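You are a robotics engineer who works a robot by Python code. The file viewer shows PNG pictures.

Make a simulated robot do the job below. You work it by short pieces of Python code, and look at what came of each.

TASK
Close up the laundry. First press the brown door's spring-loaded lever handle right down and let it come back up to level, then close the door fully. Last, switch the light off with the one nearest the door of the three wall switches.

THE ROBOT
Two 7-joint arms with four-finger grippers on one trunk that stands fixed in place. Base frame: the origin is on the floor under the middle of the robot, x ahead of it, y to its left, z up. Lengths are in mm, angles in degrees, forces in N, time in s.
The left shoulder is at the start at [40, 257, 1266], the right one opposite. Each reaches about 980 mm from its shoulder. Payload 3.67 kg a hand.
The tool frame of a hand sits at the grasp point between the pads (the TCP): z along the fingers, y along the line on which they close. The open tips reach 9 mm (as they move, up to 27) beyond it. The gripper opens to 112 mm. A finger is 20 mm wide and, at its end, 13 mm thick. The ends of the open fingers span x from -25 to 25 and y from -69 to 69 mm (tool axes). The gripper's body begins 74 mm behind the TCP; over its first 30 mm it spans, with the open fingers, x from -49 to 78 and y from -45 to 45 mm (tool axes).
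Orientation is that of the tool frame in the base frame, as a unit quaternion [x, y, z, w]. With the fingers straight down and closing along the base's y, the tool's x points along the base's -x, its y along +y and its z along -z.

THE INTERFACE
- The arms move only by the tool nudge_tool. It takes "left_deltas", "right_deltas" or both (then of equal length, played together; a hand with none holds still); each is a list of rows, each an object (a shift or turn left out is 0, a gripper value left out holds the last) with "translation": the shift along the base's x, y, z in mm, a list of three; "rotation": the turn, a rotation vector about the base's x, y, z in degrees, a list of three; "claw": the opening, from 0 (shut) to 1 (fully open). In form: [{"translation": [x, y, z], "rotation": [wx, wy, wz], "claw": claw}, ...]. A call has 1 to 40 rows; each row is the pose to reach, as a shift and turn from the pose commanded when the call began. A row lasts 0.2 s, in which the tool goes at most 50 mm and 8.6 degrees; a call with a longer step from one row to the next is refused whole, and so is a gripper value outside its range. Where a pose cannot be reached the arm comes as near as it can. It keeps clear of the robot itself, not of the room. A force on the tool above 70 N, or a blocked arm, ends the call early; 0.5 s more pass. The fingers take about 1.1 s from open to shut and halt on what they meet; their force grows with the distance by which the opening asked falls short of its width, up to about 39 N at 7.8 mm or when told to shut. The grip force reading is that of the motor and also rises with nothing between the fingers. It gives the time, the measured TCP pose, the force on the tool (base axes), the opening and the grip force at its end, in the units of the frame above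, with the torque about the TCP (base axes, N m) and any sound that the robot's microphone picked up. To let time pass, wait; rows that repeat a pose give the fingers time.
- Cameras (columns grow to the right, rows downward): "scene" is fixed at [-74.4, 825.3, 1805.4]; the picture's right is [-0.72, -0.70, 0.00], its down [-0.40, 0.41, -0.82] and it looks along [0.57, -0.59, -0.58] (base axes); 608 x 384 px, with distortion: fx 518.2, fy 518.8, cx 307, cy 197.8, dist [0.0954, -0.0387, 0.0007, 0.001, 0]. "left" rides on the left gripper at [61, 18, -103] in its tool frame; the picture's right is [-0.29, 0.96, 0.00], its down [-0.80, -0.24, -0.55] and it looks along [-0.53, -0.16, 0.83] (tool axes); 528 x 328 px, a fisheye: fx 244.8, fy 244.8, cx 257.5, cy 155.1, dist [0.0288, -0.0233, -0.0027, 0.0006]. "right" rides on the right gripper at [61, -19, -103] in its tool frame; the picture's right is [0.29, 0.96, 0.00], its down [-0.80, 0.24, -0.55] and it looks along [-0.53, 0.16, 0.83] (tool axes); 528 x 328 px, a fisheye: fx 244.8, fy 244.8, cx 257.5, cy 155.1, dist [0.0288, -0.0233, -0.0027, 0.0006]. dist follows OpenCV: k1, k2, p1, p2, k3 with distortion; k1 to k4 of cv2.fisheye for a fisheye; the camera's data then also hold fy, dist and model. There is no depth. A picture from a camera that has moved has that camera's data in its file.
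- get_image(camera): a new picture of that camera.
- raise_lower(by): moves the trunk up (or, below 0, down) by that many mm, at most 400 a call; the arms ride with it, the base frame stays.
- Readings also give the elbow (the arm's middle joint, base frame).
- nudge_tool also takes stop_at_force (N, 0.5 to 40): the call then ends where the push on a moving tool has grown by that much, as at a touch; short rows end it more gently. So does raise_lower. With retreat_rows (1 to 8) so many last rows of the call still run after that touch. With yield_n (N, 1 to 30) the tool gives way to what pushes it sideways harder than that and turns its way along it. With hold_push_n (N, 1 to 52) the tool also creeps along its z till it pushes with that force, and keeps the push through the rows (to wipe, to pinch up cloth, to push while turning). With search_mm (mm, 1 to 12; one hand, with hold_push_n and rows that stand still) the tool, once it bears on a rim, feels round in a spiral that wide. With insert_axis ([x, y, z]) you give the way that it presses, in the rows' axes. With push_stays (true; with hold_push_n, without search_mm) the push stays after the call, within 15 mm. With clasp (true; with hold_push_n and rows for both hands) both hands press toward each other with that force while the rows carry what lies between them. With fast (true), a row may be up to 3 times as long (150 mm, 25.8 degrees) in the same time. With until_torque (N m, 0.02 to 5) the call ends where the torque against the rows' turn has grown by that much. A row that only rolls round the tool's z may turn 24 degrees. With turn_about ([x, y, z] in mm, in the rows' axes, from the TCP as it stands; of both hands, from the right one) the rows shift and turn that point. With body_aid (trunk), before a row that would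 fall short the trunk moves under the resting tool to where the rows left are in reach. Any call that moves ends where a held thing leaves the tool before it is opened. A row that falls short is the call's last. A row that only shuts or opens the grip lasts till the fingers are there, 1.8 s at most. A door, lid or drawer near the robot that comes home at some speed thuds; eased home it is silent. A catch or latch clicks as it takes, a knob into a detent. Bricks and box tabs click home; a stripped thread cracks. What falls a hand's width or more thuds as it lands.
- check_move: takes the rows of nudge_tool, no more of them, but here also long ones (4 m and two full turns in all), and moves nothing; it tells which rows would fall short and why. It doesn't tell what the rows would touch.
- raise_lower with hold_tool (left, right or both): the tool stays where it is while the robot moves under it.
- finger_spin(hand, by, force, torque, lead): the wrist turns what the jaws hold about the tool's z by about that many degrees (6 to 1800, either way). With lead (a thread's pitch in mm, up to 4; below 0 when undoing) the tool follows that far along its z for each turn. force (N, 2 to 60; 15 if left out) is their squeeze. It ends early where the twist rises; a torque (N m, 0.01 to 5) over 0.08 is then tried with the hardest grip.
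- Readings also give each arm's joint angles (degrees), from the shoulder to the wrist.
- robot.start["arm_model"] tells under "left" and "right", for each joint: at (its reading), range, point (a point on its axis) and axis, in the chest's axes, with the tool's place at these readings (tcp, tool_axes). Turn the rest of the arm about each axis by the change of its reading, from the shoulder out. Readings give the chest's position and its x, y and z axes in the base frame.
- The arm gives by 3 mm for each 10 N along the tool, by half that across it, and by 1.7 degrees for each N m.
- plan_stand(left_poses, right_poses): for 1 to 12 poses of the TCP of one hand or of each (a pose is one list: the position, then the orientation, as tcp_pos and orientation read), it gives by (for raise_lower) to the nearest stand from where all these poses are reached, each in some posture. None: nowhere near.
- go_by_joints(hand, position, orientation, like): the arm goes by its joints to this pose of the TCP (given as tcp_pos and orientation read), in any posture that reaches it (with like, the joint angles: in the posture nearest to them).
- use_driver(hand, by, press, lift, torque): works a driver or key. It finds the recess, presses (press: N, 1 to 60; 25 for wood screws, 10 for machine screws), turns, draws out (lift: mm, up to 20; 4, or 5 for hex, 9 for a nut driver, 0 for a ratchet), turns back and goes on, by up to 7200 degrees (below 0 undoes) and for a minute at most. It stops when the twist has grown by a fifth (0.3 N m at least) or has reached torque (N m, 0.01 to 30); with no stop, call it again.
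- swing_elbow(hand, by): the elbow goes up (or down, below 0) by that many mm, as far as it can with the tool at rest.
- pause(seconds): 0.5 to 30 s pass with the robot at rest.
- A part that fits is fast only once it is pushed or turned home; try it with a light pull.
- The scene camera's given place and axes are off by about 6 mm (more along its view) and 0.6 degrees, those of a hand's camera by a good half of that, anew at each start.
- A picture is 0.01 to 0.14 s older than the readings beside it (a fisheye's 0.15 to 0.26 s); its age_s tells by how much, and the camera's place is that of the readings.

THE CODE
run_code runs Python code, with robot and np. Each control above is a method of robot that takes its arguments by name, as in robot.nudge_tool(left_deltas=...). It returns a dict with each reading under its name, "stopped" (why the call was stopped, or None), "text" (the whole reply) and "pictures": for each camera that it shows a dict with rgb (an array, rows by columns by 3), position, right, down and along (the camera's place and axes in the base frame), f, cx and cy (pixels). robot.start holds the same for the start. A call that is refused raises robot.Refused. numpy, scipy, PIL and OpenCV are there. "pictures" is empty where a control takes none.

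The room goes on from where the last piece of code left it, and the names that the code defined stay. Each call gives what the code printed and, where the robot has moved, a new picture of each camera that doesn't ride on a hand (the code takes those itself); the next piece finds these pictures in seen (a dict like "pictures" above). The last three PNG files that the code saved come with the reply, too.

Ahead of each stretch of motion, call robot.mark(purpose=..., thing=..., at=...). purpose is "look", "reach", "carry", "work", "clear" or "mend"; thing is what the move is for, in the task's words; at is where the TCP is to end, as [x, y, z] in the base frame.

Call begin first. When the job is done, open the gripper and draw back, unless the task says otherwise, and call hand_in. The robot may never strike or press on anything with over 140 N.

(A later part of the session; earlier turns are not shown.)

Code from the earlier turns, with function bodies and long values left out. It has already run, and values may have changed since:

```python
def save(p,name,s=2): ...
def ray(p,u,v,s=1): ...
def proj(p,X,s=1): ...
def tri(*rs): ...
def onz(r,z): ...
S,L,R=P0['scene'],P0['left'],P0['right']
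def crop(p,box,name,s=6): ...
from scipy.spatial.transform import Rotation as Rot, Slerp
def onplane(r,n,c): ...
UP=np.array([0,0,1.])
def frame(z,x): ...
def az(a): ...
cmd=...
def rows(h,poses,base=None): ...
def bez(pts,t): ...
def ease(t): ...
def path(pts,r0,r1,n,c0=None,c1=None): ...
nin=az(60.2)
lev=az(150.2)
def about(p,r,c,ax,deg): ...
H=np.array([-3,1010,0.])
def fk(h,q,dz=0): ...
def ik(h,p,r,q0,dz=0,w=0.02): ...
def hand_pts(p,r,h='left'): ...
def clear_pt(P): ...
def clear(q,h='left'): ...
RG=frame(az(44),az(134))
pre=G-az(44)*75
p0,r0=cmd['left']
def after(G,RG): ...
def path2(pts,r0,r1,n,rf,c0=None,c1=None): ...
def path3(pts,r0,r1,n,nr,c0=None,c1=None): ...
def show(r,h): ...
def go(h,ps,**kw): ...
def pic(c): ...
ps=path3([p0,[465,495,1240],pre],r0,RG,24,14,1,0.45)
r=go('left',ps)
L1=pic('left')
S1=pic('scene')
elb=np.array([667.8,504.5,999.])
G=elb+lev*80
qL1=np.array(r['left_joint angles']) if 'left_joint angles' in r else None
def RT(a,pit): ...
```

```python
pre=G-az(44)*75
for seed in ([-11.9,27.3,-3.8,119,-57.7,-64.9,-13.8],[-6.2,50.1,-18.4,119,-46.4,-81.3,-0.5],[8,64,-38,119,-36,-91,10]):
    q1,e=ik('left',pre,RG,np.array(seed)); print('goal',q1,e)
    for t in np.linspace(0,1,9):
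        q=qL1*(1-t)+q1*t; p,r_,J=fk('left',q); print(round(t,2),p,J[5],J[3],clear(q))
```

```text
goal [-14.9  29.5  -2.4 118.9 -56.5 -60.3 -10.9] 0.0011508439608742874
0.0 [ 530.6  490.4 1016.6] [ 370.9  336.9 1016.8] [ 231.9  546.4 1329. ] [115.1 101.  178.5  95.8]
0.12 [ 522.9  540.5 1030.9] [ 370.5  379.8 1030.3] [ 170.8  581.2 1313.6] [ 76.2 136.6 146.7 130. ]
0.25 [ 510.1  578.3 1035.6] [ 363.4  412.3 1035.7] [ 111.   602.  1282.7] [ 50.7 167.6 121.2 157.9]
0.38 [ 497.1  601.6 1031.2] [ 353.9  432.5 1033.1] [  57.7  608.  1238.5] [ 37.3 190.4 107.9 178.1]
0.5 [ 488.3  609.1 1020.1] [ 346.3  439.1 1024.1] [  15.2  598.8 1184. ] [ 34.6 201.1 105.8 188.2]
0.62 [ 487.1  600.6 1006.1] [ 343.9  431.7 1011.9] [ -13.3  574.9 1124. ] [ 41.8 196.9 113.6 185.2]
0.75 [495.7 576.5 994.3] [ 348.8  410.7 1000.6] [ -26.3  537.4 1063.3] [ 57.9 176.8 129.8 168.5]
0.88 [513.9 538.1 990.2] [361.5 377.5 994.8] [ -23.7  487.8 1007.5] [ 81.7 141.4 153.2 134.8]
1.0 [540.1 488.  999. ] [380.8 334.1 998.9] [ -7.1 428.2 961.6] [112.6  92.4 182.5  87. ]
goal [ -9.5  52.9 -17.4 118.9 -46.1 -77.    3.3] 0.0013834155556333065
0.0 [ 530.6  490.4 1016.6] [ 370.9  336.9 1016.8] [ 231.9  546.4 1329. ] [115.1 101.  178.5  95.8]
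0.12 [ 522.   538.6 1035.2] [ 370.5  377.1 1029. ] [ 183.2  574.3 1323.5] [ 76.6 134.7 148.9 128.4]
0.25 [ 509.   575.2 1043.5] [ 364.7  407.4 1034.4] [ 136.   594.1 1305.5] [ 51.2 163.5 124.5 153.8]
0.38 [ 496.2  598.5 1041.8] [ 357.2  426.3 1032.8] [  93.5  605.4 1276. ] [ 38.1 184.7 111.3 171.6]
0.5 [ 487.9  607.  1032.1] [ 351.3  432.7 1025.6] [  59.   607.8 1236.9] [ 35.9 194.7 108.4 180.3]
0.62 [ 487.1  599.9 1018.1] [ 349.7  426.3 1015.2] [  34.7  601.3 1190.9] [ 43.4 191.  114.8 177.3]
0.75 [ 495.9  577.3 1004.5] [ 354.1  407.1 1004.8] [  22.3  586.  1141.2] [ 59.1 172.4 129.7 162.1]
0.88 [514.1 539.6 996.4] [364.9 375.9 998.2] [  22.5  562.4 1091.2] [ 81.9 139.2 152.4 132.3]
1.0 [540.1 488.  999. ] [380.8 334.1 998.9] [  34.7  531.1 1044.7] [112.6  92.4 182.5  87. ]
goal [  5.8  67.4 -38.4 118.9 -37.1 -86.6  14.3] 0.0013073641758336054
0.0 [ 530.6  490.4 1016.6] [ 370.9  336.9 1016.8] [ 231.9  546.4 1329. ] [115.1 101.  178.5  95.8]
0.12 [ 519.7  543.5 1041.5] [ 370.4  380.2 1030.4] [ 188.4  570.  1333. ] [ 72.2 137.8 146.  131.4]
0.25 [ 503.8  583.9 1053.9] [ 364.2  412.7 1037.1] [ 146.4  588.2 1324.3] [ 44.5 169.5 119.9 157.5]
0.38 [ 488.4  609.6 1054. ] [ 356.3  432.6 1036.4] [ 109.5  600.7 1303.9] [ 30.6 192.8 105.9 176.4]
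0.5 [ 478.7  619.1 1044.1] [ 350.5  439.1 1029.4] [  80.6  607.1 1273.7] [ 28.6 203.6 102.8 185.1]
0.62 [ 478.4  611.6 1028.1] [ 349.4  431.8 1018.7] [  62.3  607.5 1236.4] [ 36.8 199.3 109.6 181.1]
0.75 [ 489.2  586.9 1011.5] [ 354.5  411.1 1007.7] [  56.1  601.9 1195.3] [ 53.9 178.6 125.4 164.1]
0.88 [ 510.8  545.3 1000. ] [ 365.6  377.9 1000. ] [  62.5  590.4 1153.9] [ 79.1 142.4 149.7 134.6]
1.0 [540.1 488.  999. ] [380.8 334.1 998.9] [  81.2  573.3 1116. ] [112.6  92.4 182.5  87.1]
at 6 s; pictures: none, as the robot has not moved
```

```python
G=elb+lev*81
Rp=RT(54,26); zp=Rp.apply([0,0,1]); yp=Rp.apply([0,1,0])
Gp=G-yp*3
app=path3([cmd['left'][0],G-zp*45,Gp],cmd['left'][1],Rp,9,7)
for p_,r_,_ in app: print(r_.inv().apply(G-p_))
prs=[about(G-yp*16,Rp,elb,-nin,a) for a in (0,10,20,30,40,45,50,30,10,0)]
Rq=RT(54,14)
pull=[about(G,Rq,H,UP,-a) for a in (0,4,8,11,13,15,16,17)]
pe,re=pull[-3]
for off in ([-70,-10,-50],[-80,0,-80],[-70,-30,-90]):
    print(robot.check_move(left_deltas=rows('left',app+prs+pull+[(pe-az(40)*40,RT(39,0)),(pe+off,RT(39,0))]))['text'])
q=qL1.copy()
for pp in app+prs+pull: q,e=ik('left',pp[0],pp[1],q); print(q,round(e,1),clear(q))
```

```text
[-5.8 -9.  74.5]
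[-5.  -6.  66.9]
[-4.1 -3.2 57.7]
[-3.  -0.9 47.4]
[-2.1  0.9 36.5]
[-1.2  2.1 25.5]
[-0.6  2.7 15.2]
[-0.1  2.7  6.5]
[-0.  3. -0.]
left hand would fall short: row 28, 29 (row 28: joint 2, 6 at its end (1 is at the shoulder); short by 5.0 mm and 6.0 degrees; another posture of the arm reaches the last pose; with body_aid the robot looks for a place from which the rows are in reach)
left hand would fall short: row 28, 29 (row 28: joint 2, 6 at its end (1 is at the shoulder); short by 5.0 mm and 6.0 degrees; another posture of the arm reaches the last pose; with body_aid the robot looks for a place from which the rows are in reach)
left hand would fall short: row 28, 29 (row 28: joint 2, 6 at its end (1 is at the shoulder); short by 5.0 mm and 6.0 degrees; another posture of the arm reaches the last pose; with body_aid the robot looks for a place from which the rows are in reach)
[-62.9 122.6  18.  121.5  -0.2 -98.6  50.6] 0.0 [107.2  95.2 178.5  89.7]
[-61.2 121.4  19.3 121.2   3.7 -95.3  48.9] 0.0 [ 96.2  88.9 173.8  82.8]
[-59.6 120.3  20.9 120.3   8.2 -91.8  46.8] 0.0 [ 83.4  82.5 164.5  76.1]
[-58.4 119.4  22.6 119.   13.1 -88.2  44.6] 0.0 [ 69.6  76.5 153.5  68.9]
[-57.6 118.8  24.2 117.1  18.  -84.9  42.3] 0.0 [ 55.5  71.5 141.4  59.7]
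[-57.3 118.5  25.6 115.   22.6 -81.9  40.1] 0.0 [ 42.1  67.8 129.1  54.1]
[-57.2 118.3  26.8 112.8  26.6 -79.4  38.2] 0.0 [ 30.1  65.4 117.4  50.8]
[-57.9 118.7  26.8 111.4  26.5 -78.2  38.3] 0.0 [ 22.4  66.1 109.6  51.5]
[-58.5 118.9  26.9 110.3  26.4 -77.4  38.4] 0.0 [ 16.7  66.8 104.   52.3]
[-60.3 119.9  27.1 110.2  25.9 -77.8  40.2] 0.0 [ 22.4  65.3 109.7  50.8]
[-63.4 117.7  28.  110.4  18.9 -75.5  50.9] 0.0 [ 22.4  65.8 109.7  63.6]
[-66.  117.7  27.7 109.8  12.4 -73.6  63.5] 0.0 [ 22.4  65.  109.7  73. ]
[-66.  122.3  22.5 108.3   8.1 -72.4  80.3] 0.0 [ 22.4  55.6 109.7  72.2]
[-66.  131.1  15.2 106.1   6.3 -72.8 100.5] 0.0 [ 22.4  40.9 109.7  68.4]
[-66.  139.    9.4 104.7   7.9 -73.2 113.5] 0.0 [ 22.4  33.4 109.7  65.4]
[-66.  147.    3.8 103.9  10.2 -73.  126.1] 4.1 [ 22.1  27.3 109.4  63.2]
[-58.6 147.    1.4 108.3  19.3 -67.  103.6] 0.0 [ 22.4  55.6 109.7  72.2]
[-52.1 147.    1.5 110.4  32.4 -63.7  76.7] 0.0 [ 22.4  65.8 109.7  63.6]
[-50.  147.    2.7 110.2  39.6 -64.1  62.4] 0.0 [ 22.4  65.3 109.7  50.8]
[-55.  147.    4.4 109.2  32.2 -76.8  65.8] 0.0 [ 28.2  67.9 111.   50.1]
[-53.1 147.    4.5 118.2  28.5 -82.   68.5] 0.0 [ 78.8  72.5 162.1  65.3]
[-52.4 147.    4.8 126.5  25.1 -87.7  70.9] 0.0 [128.8  81.9 211.8  76.7]
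[-52.7 147.    5.2 132.3  22.5 -92.4  72.4] 0.0 [165.7  88.2 234.3  86.1]
[-53.4 147.    5.6 136.   20.7 -95.7  73.3] 0.0 [189.9  94.6 233.5  98.5]
[-54.5 147.    6.  139.5  18.9 -99.3  74.1] 0.0 [213.9 105.5 232.2 115. ]
[ -55.3  147.     6.3  141.1   17.9 -101.2   74.5] 0.0 [225.8 113.6 231.3 124.5]
[ -56.2  147.     6.6  142.7   16.9 -103.2   74.8] 0.0 [237.6 118.6 230.3 134.6]
at 6 s; pictures: scene
```

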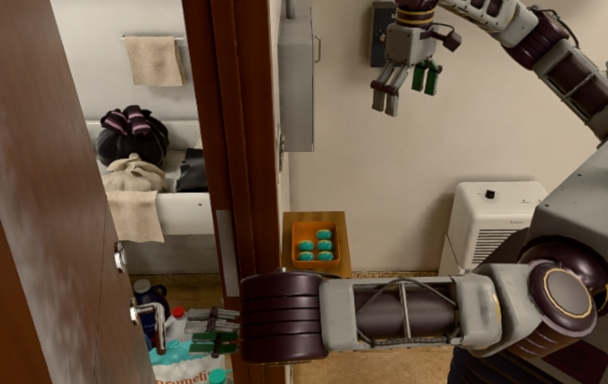

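```python
robot.mark(purpose='reach',thing="the brown door's lever handle",at=[float(v) for v in Gp])
r=go('left',app,stop_at_force=8)
L2=pic('left'); S2=pic('scene'); save(L2,'l.png',3); crop(S2,(100,230,300,384),'c.png',6)
tip=elb+lev*117
print(proj(L2,tip,3),proj(L2,elb,3),proj(L2,[691,545,999],3))
```

```text
stopped: None
time: 9.9
left_tcp_pos: [595.2, 542.1, 998.4]
left_orientation: [0.244, 0.812, 0.5, 0.175]
left_contact_force: [-0.9, 0.3, -0.4]
left_moment: [-0.01, 0.02, 0.0]
left_opening: 49.3
left_grip_force: 0.0
left_joint angles: [-55.4, 120.8, 22.8, 110.9, 27.5, -76.6, 40.3]
left_elbow: [212.6, 552.0, 1348.5]
left joints allow a turn about the tool's z of: [230.0, -140.0]
trunk travel left (down, up): [-387.0, 127.0]
chest position: [6.1, 2.3, 1266.2]
chest axes: [[1.0, 0.0, -0.0045], [0.0, 1.0, -0.002], [0.0045, 0.002, 1.0]]
[706.3 239.1] [874.4 690.9] [927.5 549. ]
at 10 s; pictures: scene, l.png, c.png
```

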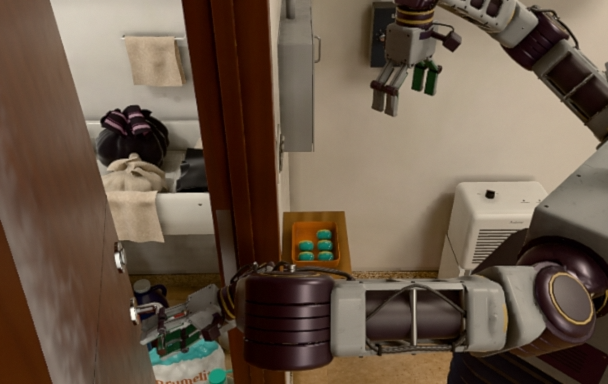

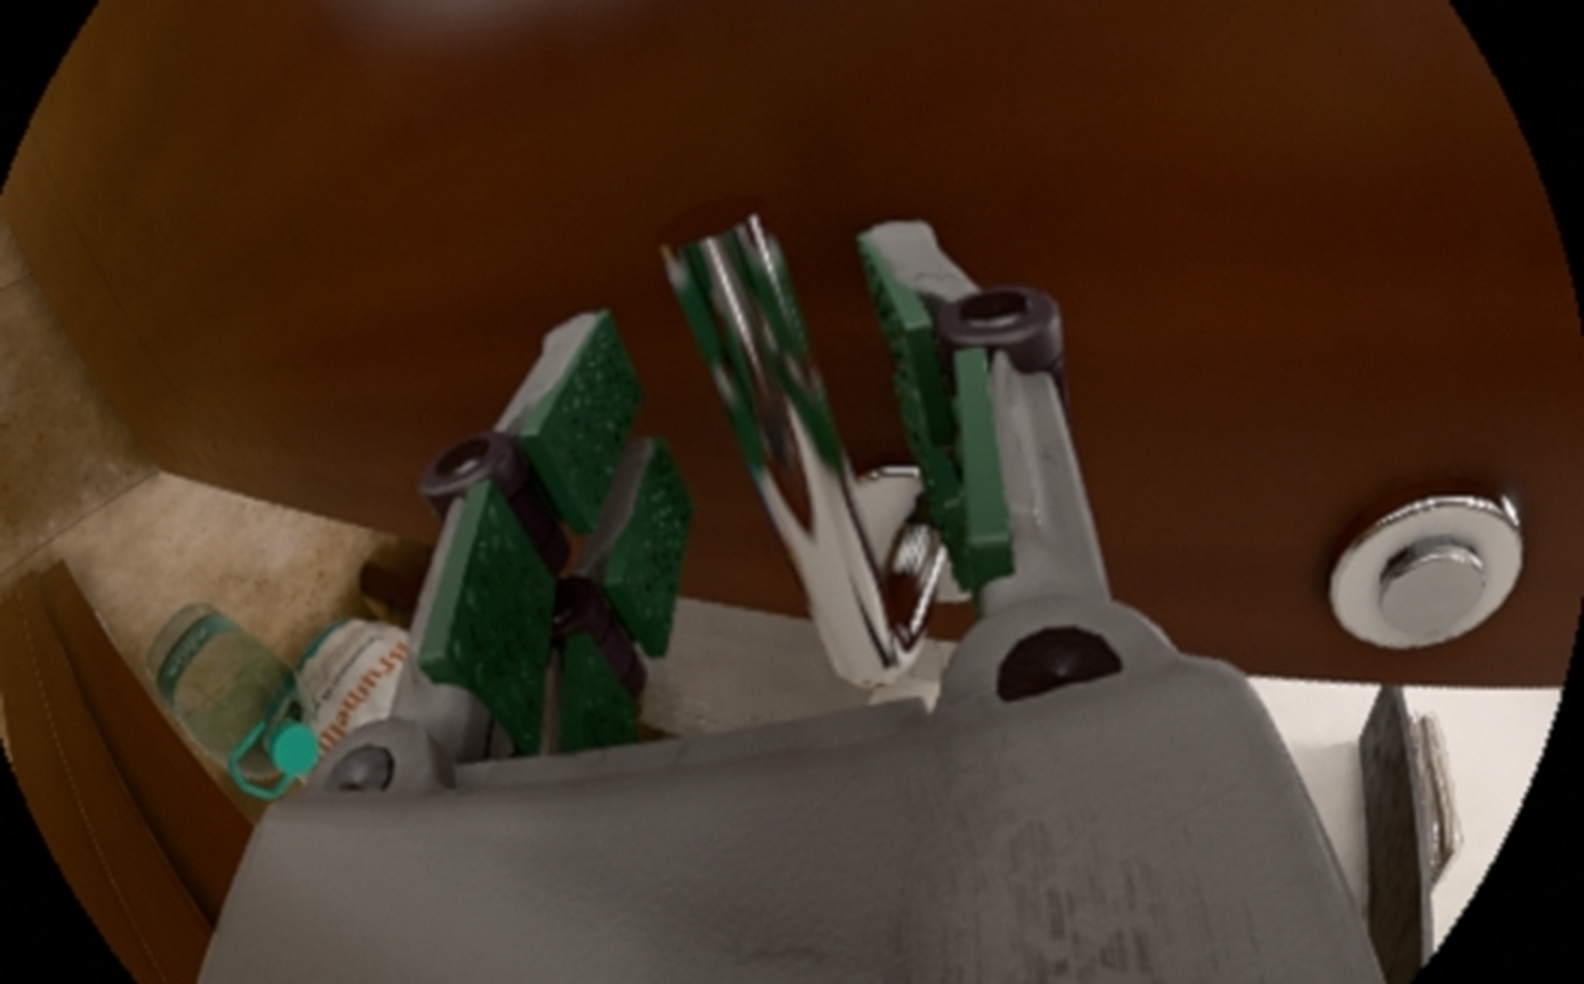

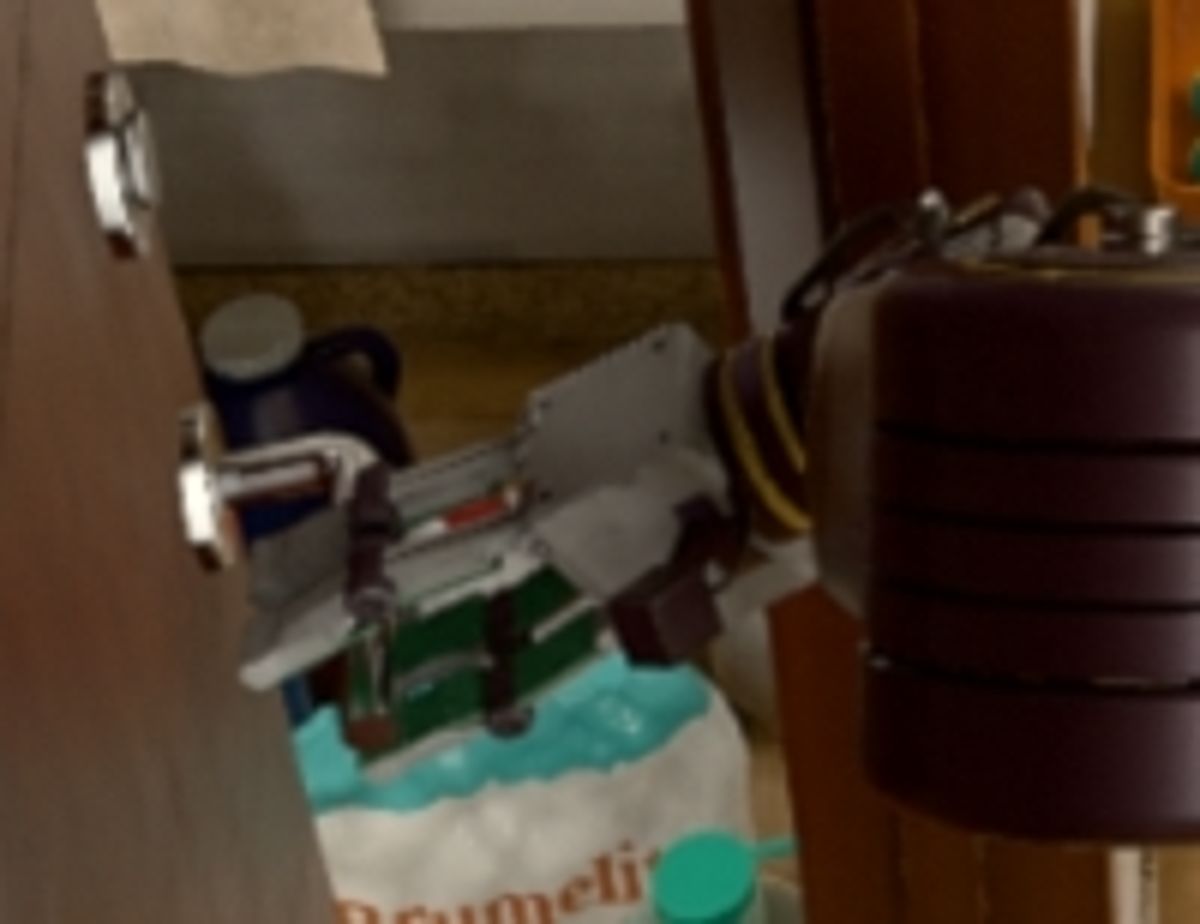

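```python
Gc=G-yp*16
robot.mark(purpose='work',thing="the brown door's lever handle",at=[float(v) for v in about(Gc,Rp,elb,-nin,45)[0]])
ps=[(G-yp*8,Rp),(G-yp*13,Rp)]+[about(Gc,Rp,elb,-nin,a) for a in np.linspace(2,28,9)]
r=go('left',ps,stop_at_force=28)
L3=pic('left'); S3=pic('scene')
def roll(r): return (Rot.from_quat(r['left_orientation'])*Rp.inv()).as_rotvec(degrees=True)@(-nin)
print('roll',roll(r))
if r['stopped'] is None:
    r=go('left',[about(Gc,Rp,elb,-nin,a) for a in np.linspace(30,50,11)],stop_at_force=10)
    print('roll',roll(r))
L4=pic('left'); S4=pic('scene'); save(L4,'l.png',3); crop(S4,(100,230,300,384),'c.png',6)
```

```text
stopped: None
time: 12.6
left_tcp_pos: [605.2, 531.4, 952.9]
left_orientation: [0.107, 0.811, 0.442, 0.368]
left_contact_force: [-2.7, 2.6, 7.6]
left_moment: [0.12, 0.16, 0.01]
left_opening: 50.5
left_grip_force: 3.9
left_joint angles: [-61.3, 126.1, 16.8, 109.1, 11.8, -72.0, 81.2]
left_elbow: [244.5, 533.9, 1344.8]
left joints allow a turn about the tool's z of: [270.0, -90.0]
trunk travel left (down, up): [-387.0, 127.0]
chest position: [4.9, 2.7, 1265.9]
chest axes: [[1.0, 0.0001, -0.0035], [-0.0001, 1.0, -0.0017], [0.0035, 0.0017, 1.0]]
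roll 27.84580656890746
stopped: stopped in row 10 (left hand): the force on the tool changed by as much as was asked; the commanded pose now lies on the row's line, as far along as the tool got
time: 15.1
left_tcp_pos: [617.6, 526.0, 940.4]
left_orientation: [0.031, 0.788, 0.403, 0.465]
left_contact_force: [-6.9, 3.9, 8.1]
left_moment: [0.17, 0.19, 0.08]
left_opening: 50.5
left_grip_force: 5.6
left_joint angles: [-65.4, 133.7, 12.7, 105.8, 6.6, -74.2, 106.0]
left_elbow: [278.3, 506.8, 1342.7]
left joints allow a turn about the tool's z of: [290.0, -60.0]
trunk travel left (down, up): [-387.0, 126.0]
chest position: [5.2, 2.2, 1266.8]
chest axes: [[1.0, -0.0003, -0.0034], [0.0003, 1.0, -0.002], [0.0034, 0.002, 1.0]]
heard: thud
stopped in row 10 (left hand): the force on the tool changed by as much as was asked; the commanded pose now lies on the row's line, as far along as the tool got
roll 42.8827133551015
at 15 s; pictures: scene, l.png, c.png
```

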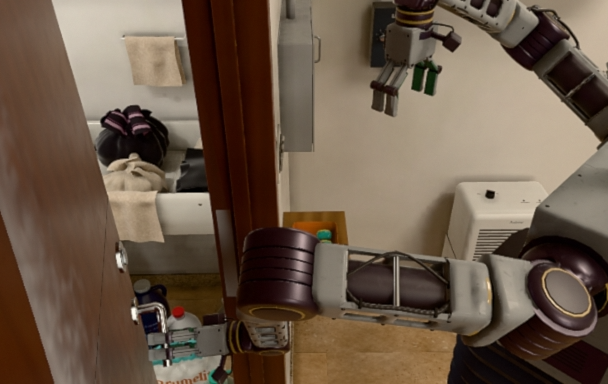

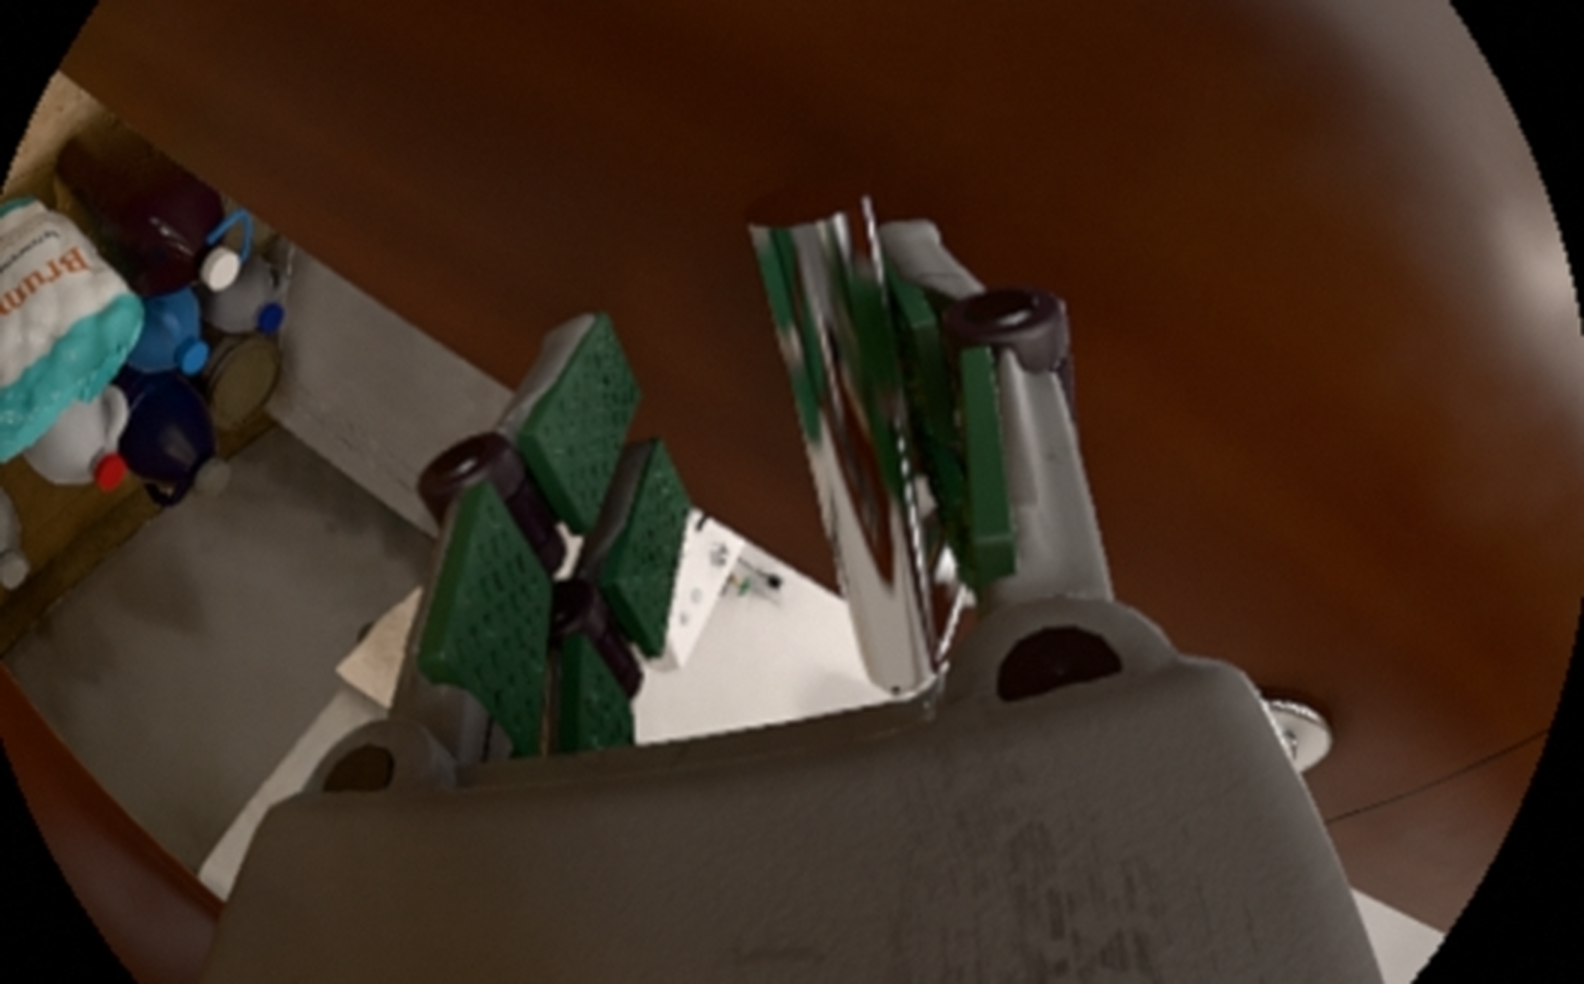

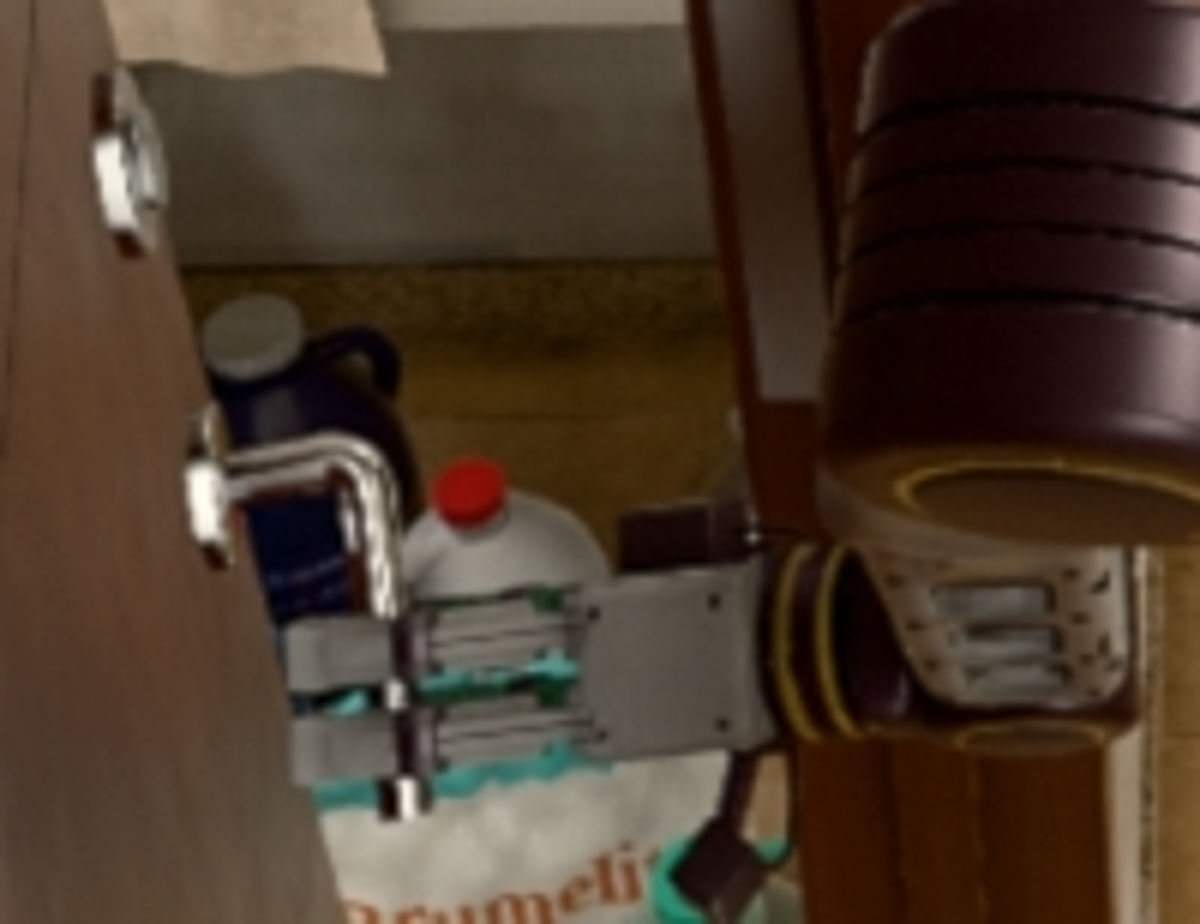

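```python
R4=pic('right'); save(R4,'r.png',3); save(S4,'s.png',3)
def ts(P): return np.array([(P[0]-P[1])/2**.5,(P[0]+P[1])/2**.5,P[2]])
def tri2(*rs):
    out=[]
    for o,d in rs:
        d=np.array([d[0],d[1],0]); out.append((np.array([o[0],o[1],0]),d/np.linalg.norm(d)))
    X,e=tri(*out); return X,ts(X),e
print('jamb far edge',tri2(ray(L,617,745,3),ray(L,680,430,3),ray(L1,1400,730,3),ray(L1,130,855,3),ray(L2,200,775,3),ray(L4,70,800,3),ray(S1,420,380,2)))
X,e=tri(ray(L1,1430,742,3),ray(S1,432,421,2),ray(L,612,660,3)); print('strike top far',X,ts(X),e)
X,e=tri(ray(L1,1461,807,3),ray(S1,459,420,2),ray(L,560,642,3)); print('strike top near',X,ts(X),e)
p=np.array(r['left_tcp_pos']); rr=Rot.from_quat(r['left_orientation'])
print(np.array([ts(x) for x in hand_pts(p,rr)])); print([ts(x) for x in fk('left',r['left_joint angles'])[2][4:]])
```

```text
jamb far edge (array([627.3, 378.1,   0. ]), array([176.2, 711. ,   0. ]), [2.0, 2.6, 0.5, 1.5, 4.4, 2.2, 7.6])
strike top far [ 631.7  363.9 1189.2] [ 189.3  704.  1189.2] [2.2, 4.9, 2.8]
strike top near [ 613.9  344.1 1189.3] [ 190.8  677.4 1189.3] [1.6, 4.7, 3.2]
[[ 132.3  805.8  909.4]
 [  34.8  839.7 1001. ]
 [  97.3  800.7  874. ]
 [  -0.2  834.7  965.6]
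 [ 137.1  758.1  915.6]
 [  24.1  797.4 1021.8]
 [  98.   752.4  876. ]
 [ -15.1  791.8  982.2]
 [ 122.9  731.2  963.2]
 [ 116.9  677.2  976.8]
 [  59.3  753.3 1022.9]
 [  53.3  699.3 1036.5]
 [  34.1  718.4  873.3]
 [  28.1  664.4  887. ]
 [ -29.5  740.5  933.1]
 [ -35.5  686.5  946.7]]
[array([ -94.5,  588.7, 1231.6]), array([ 40.2, 591.8, 995.7]), array([ 46.1, 644.8, 982.5])]
at 15 s; pictures: r.png, s.png
```

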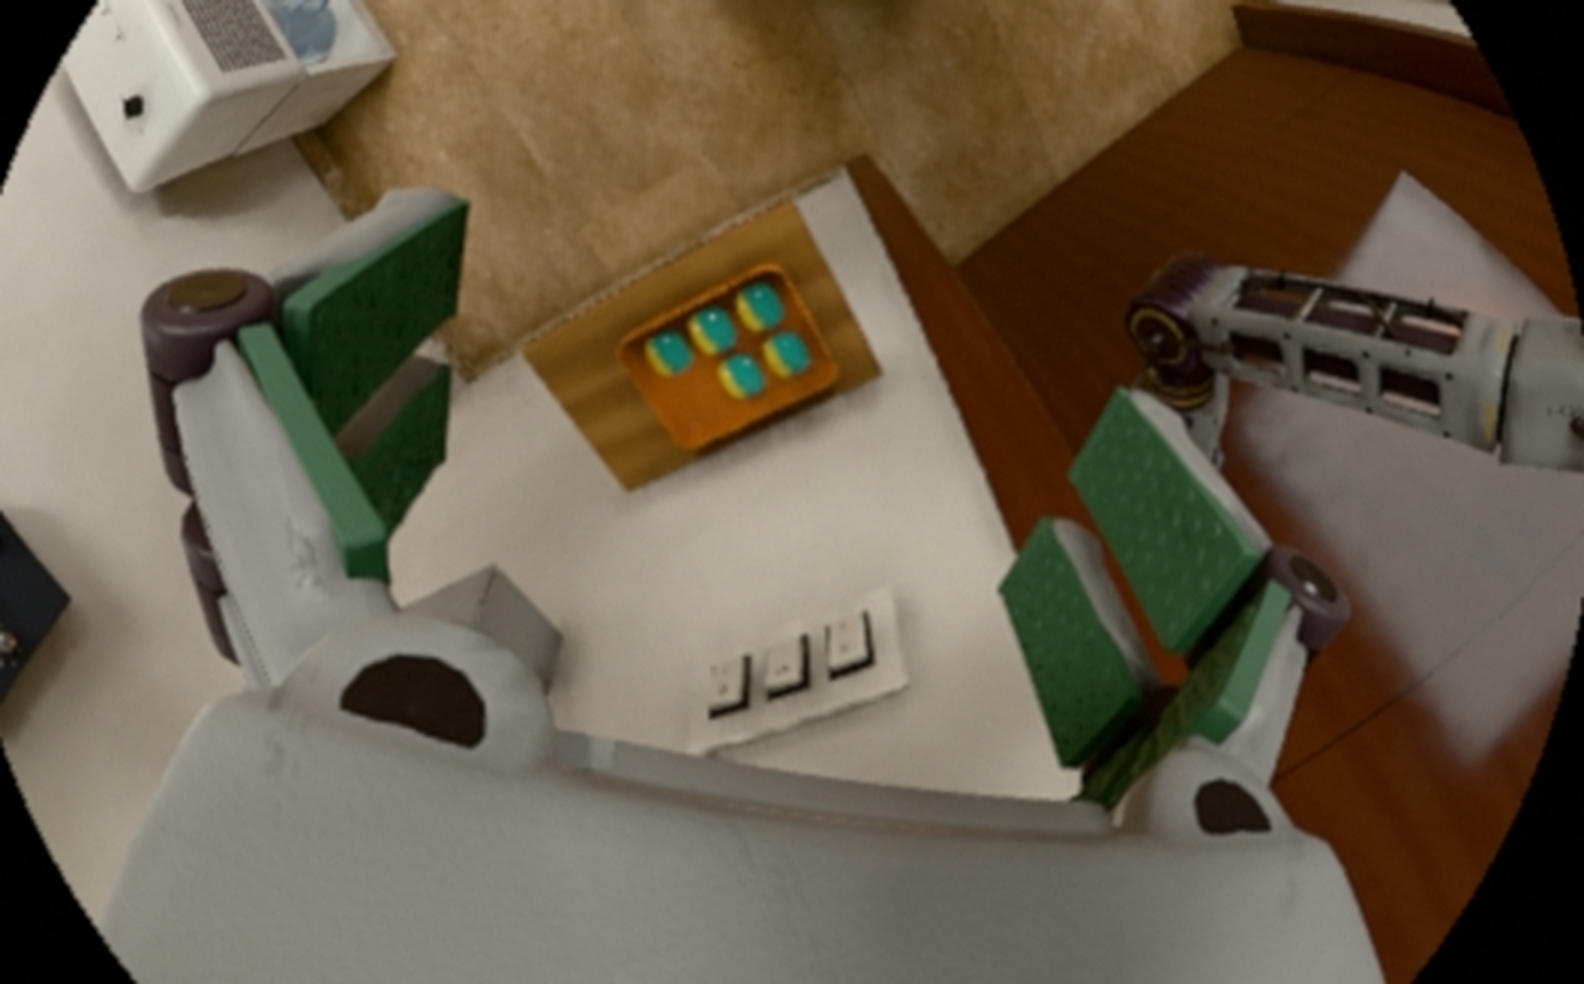

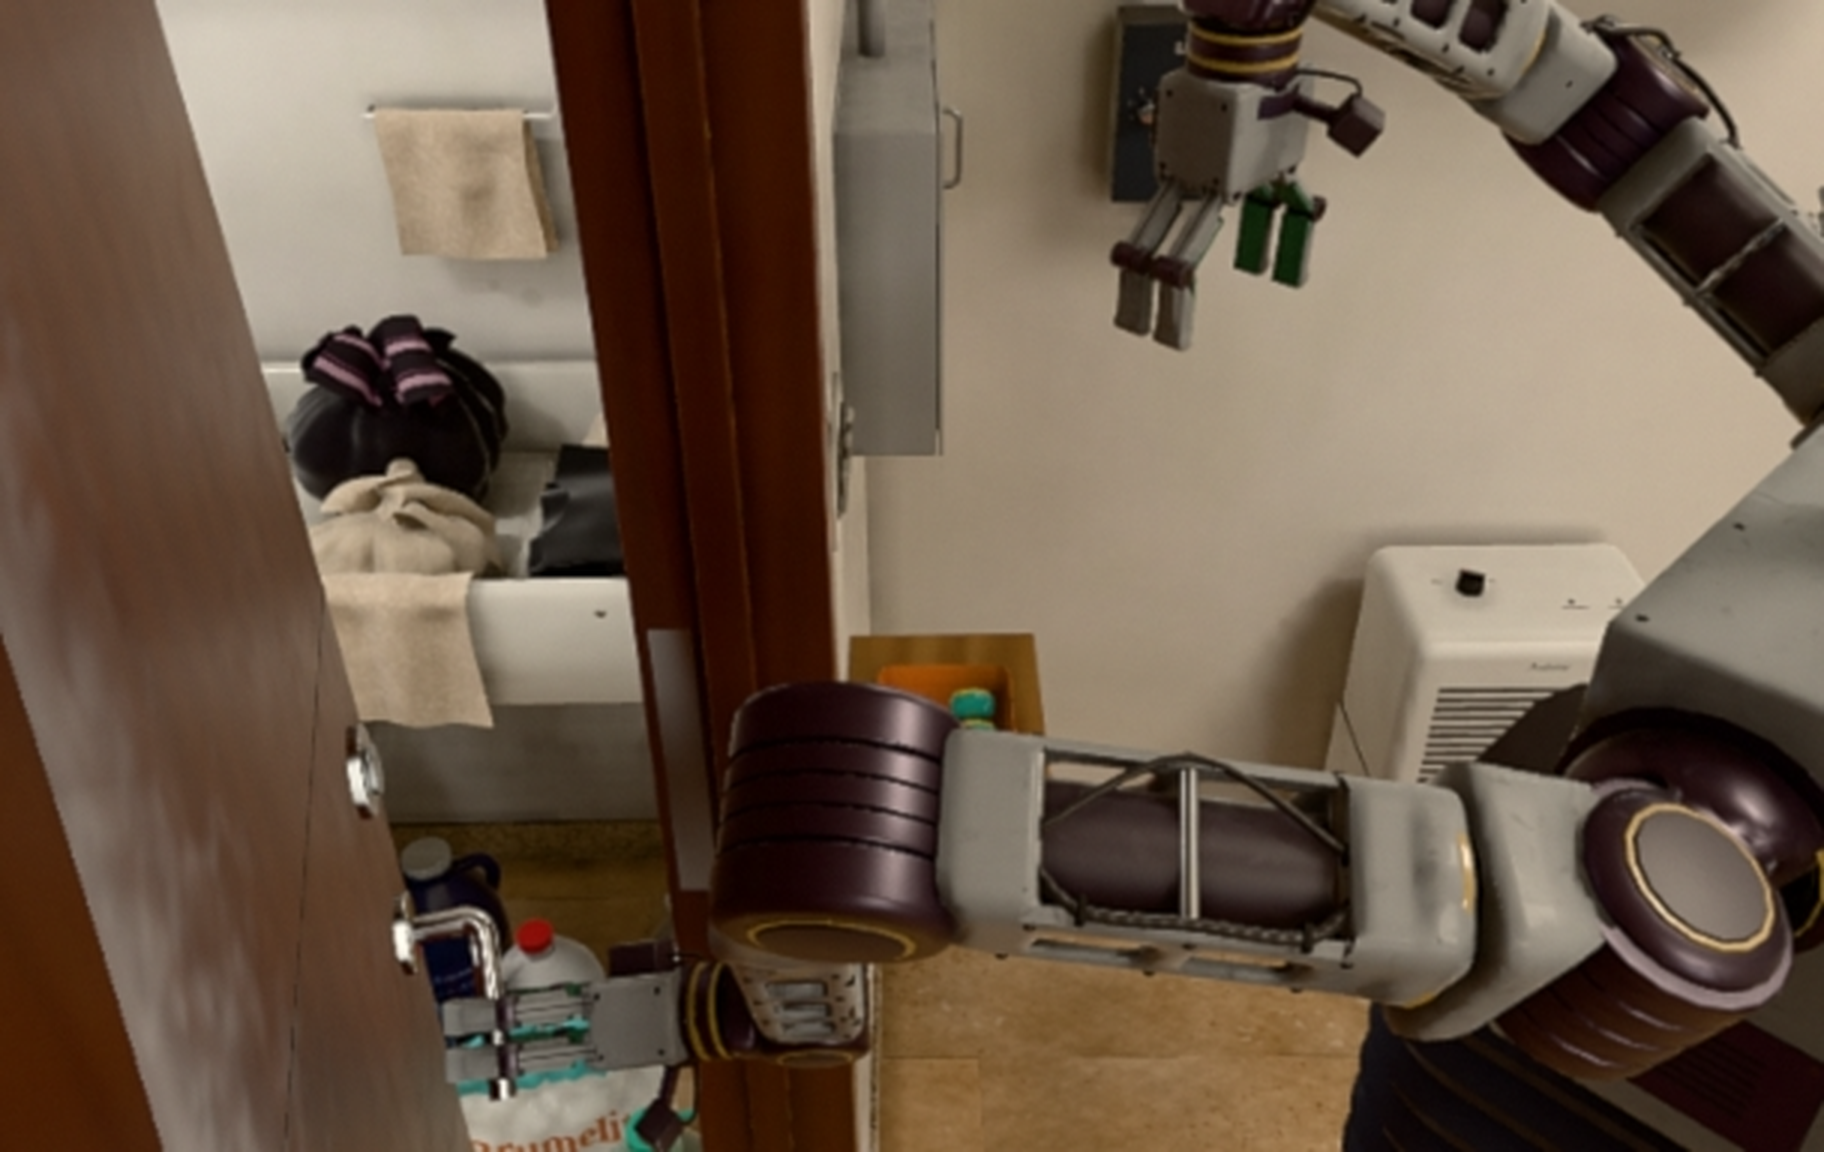

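```python
def lever_angle(pc,u,v,off=767):
    T=onplane(ray(pc,u,v,3),nin,off); d=T-elb; return T,np.degrees(np.arctan2(-d[2],d@lev)),np.hypot(d[2],d@lev)
print(lever_angle(L2,708,228,769.8),lever_angle(L4,810,208,766))
p,rr=cmd['left']; tang=-(lev*np.sin(np.radians(42))+UP*np.cos(np.radians(42)))
r=go('left',[(p+tang*d,rr) for d in (2,4,6,6,6)])
print(np.array(r['left_tcp_pos'])-p,(np.array(r['left_tcp_pos'])-p)@tang)
L5=pic('left'); save(L5,'l.png',3)
```

```text
(array([564.9, 563.6, 999.9]), np.float64(-0.41533166510977876), np.float64(118.60791060439833)) (array([583.9, 548.3, 924.7]), np.float64(38.14456046669279), np.float64(120.26516875821557))
stopped: None
time: 16.3
left_tcp_pos: [619.7, 525.2, 938.7]
left_orientation: [0.031, 0.786, 0.405, 0.466]
left_contact_force: [-9.8, 6.0, 12.3]
left_mean force: [-9.18, 6.05, 12.21]
left_moment: [0.33, 0.3, 0.05]
left_opening: 51.1
left_grip_force: 8.4
left_joint angles: [-65.4, 136.2, 11.3, 105.1, 8.0, -74.1, 108.1]
left_elbow: [289.4, 494.6, 1346.0]
left joints allow a turn about the tool's z of: [290.0, -60.0]
trunk travel left (down, up): [-387.0, 126.0]
chest position: [4.3, 1.9, 1264.8]
chest axes: [[1.0, 0.0004, -0.0022], [-0.0004, 1.0, -0.0016], [0.0022, 0.0016, 1.0]]
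[ 2.1 -0.8 -1.7] 2.7487402840001063
at 16 s; pictures: scene, l.png
```

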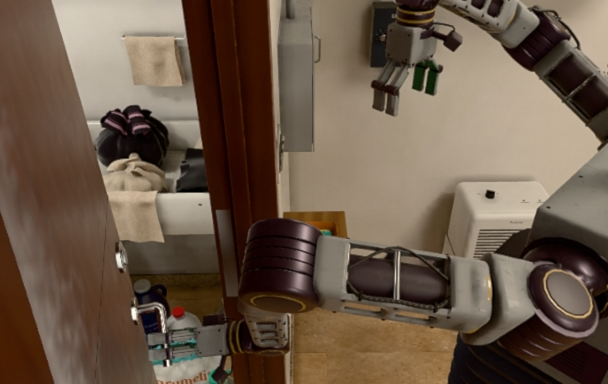

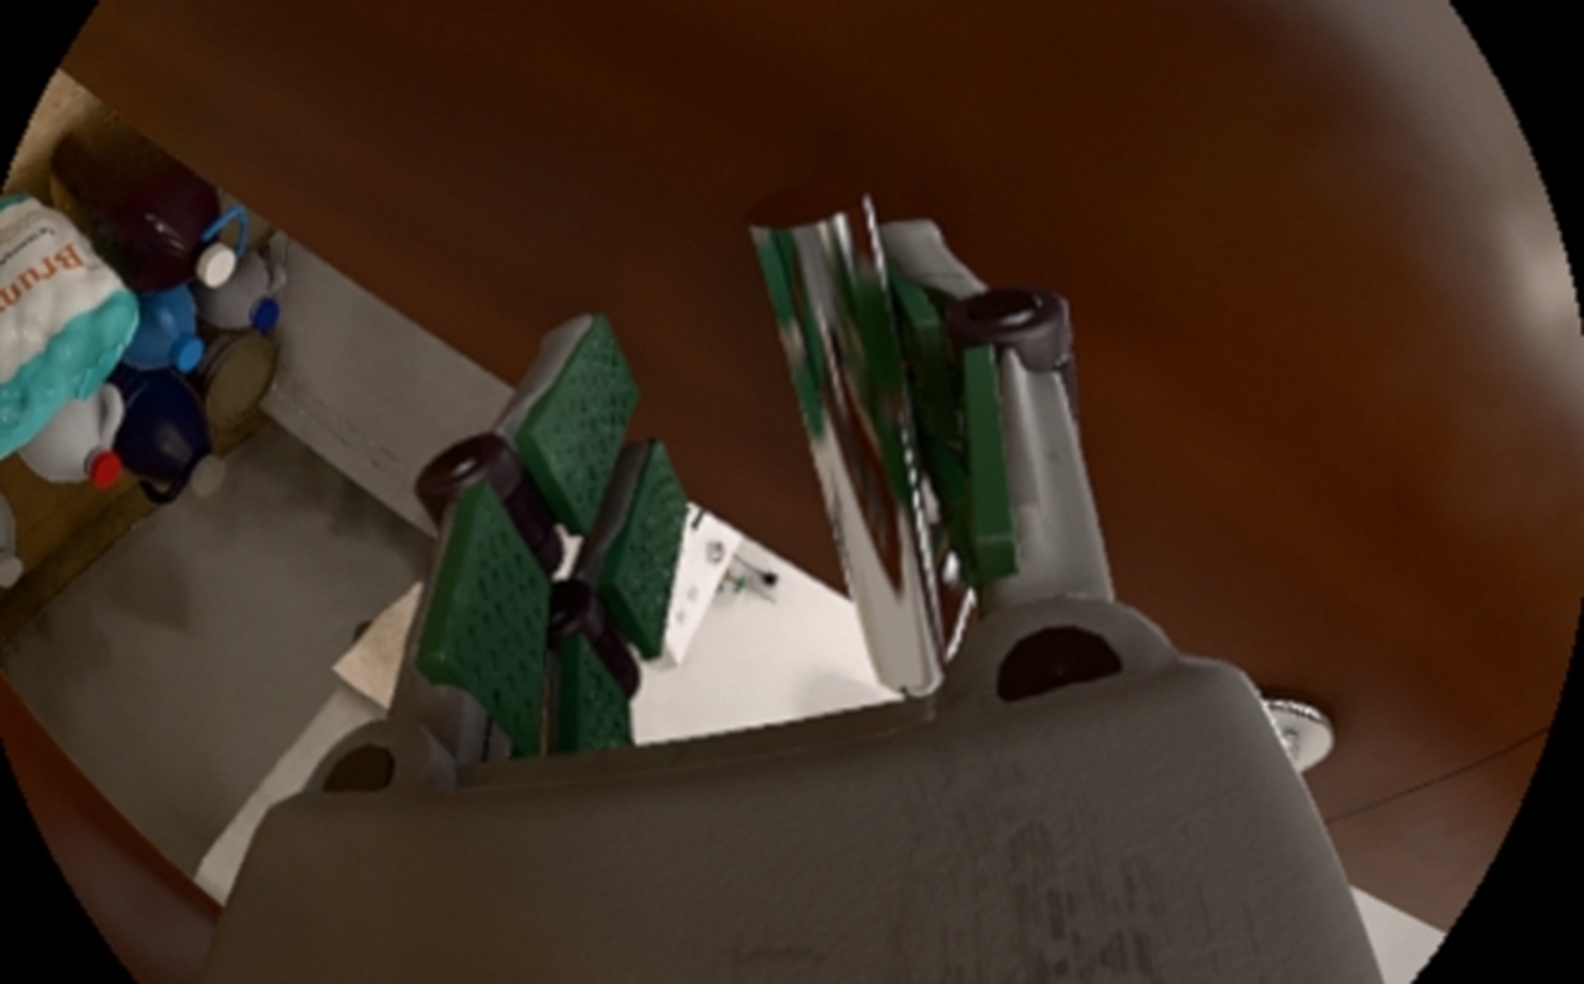

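```python
cmd['left'][0]=cmd['left'][0]+tang*2.5
G2=G-nin*2
ps=[about(Gc,Rp,elb,-nin,a) for a in (39,35,30,25,20,15,10,6,3,0)]
sl=Slerp([0,1],Rot.concatenate([Rp,Rq]))
ps+=[(Gc+(G2-Gc)*t,sl(u)) for t,u in ((.25,.1),(.55,.4),(.85,.75),(1,1))]
pull=[about(G2,Rq,H,UP,-a) for a in (0,4,8,11,13,15,16,17)]
c=robot.check_move(left_deltas=rows('left',ps+pull))['text']; print(c)
robot.mark(purpose='work',thing="the brown door's lever handle",at=[float(v) for v in G2])
r=go('left',ps)
L6=pic('left'); save(L6,'l.png',3); S6=pic('scene'); crop(S6,(100,230,300,384),'c.png',6)
```

```text
every row is in reach
stopped: None
time: 19.5
left_tcp_pos: [597.6, 540.0, 999.0]
left_orientation: [0.233, 0.755, 0.578, 0.203]
left_contact_force: [-0.7, 0.3, 0.3]
left_moment: [-0.01, -0.01, 0.01]
left_opening: 49.1
left_grip_force: 0.1
left_joint angles: [-56.7, 133.6, 13.6, 109.8, 23.8, -81.7, 55.8]
left_elbow: [263.4, 505.9, 1375.3]
left joints allow a turn about the tool's z of: [230.0, -130.0]
trunk travel left (down, up): [-387.0, 126.0]
chest position: [4.8, 4.1, 1264.5]
chest axes: [[1.0, 0.0, -0.0047], [0.0, 1.0, -0.002], [0.0047, 0.002, 1.0]]
at 20 s; pictures: scene, l.png, c.png
```

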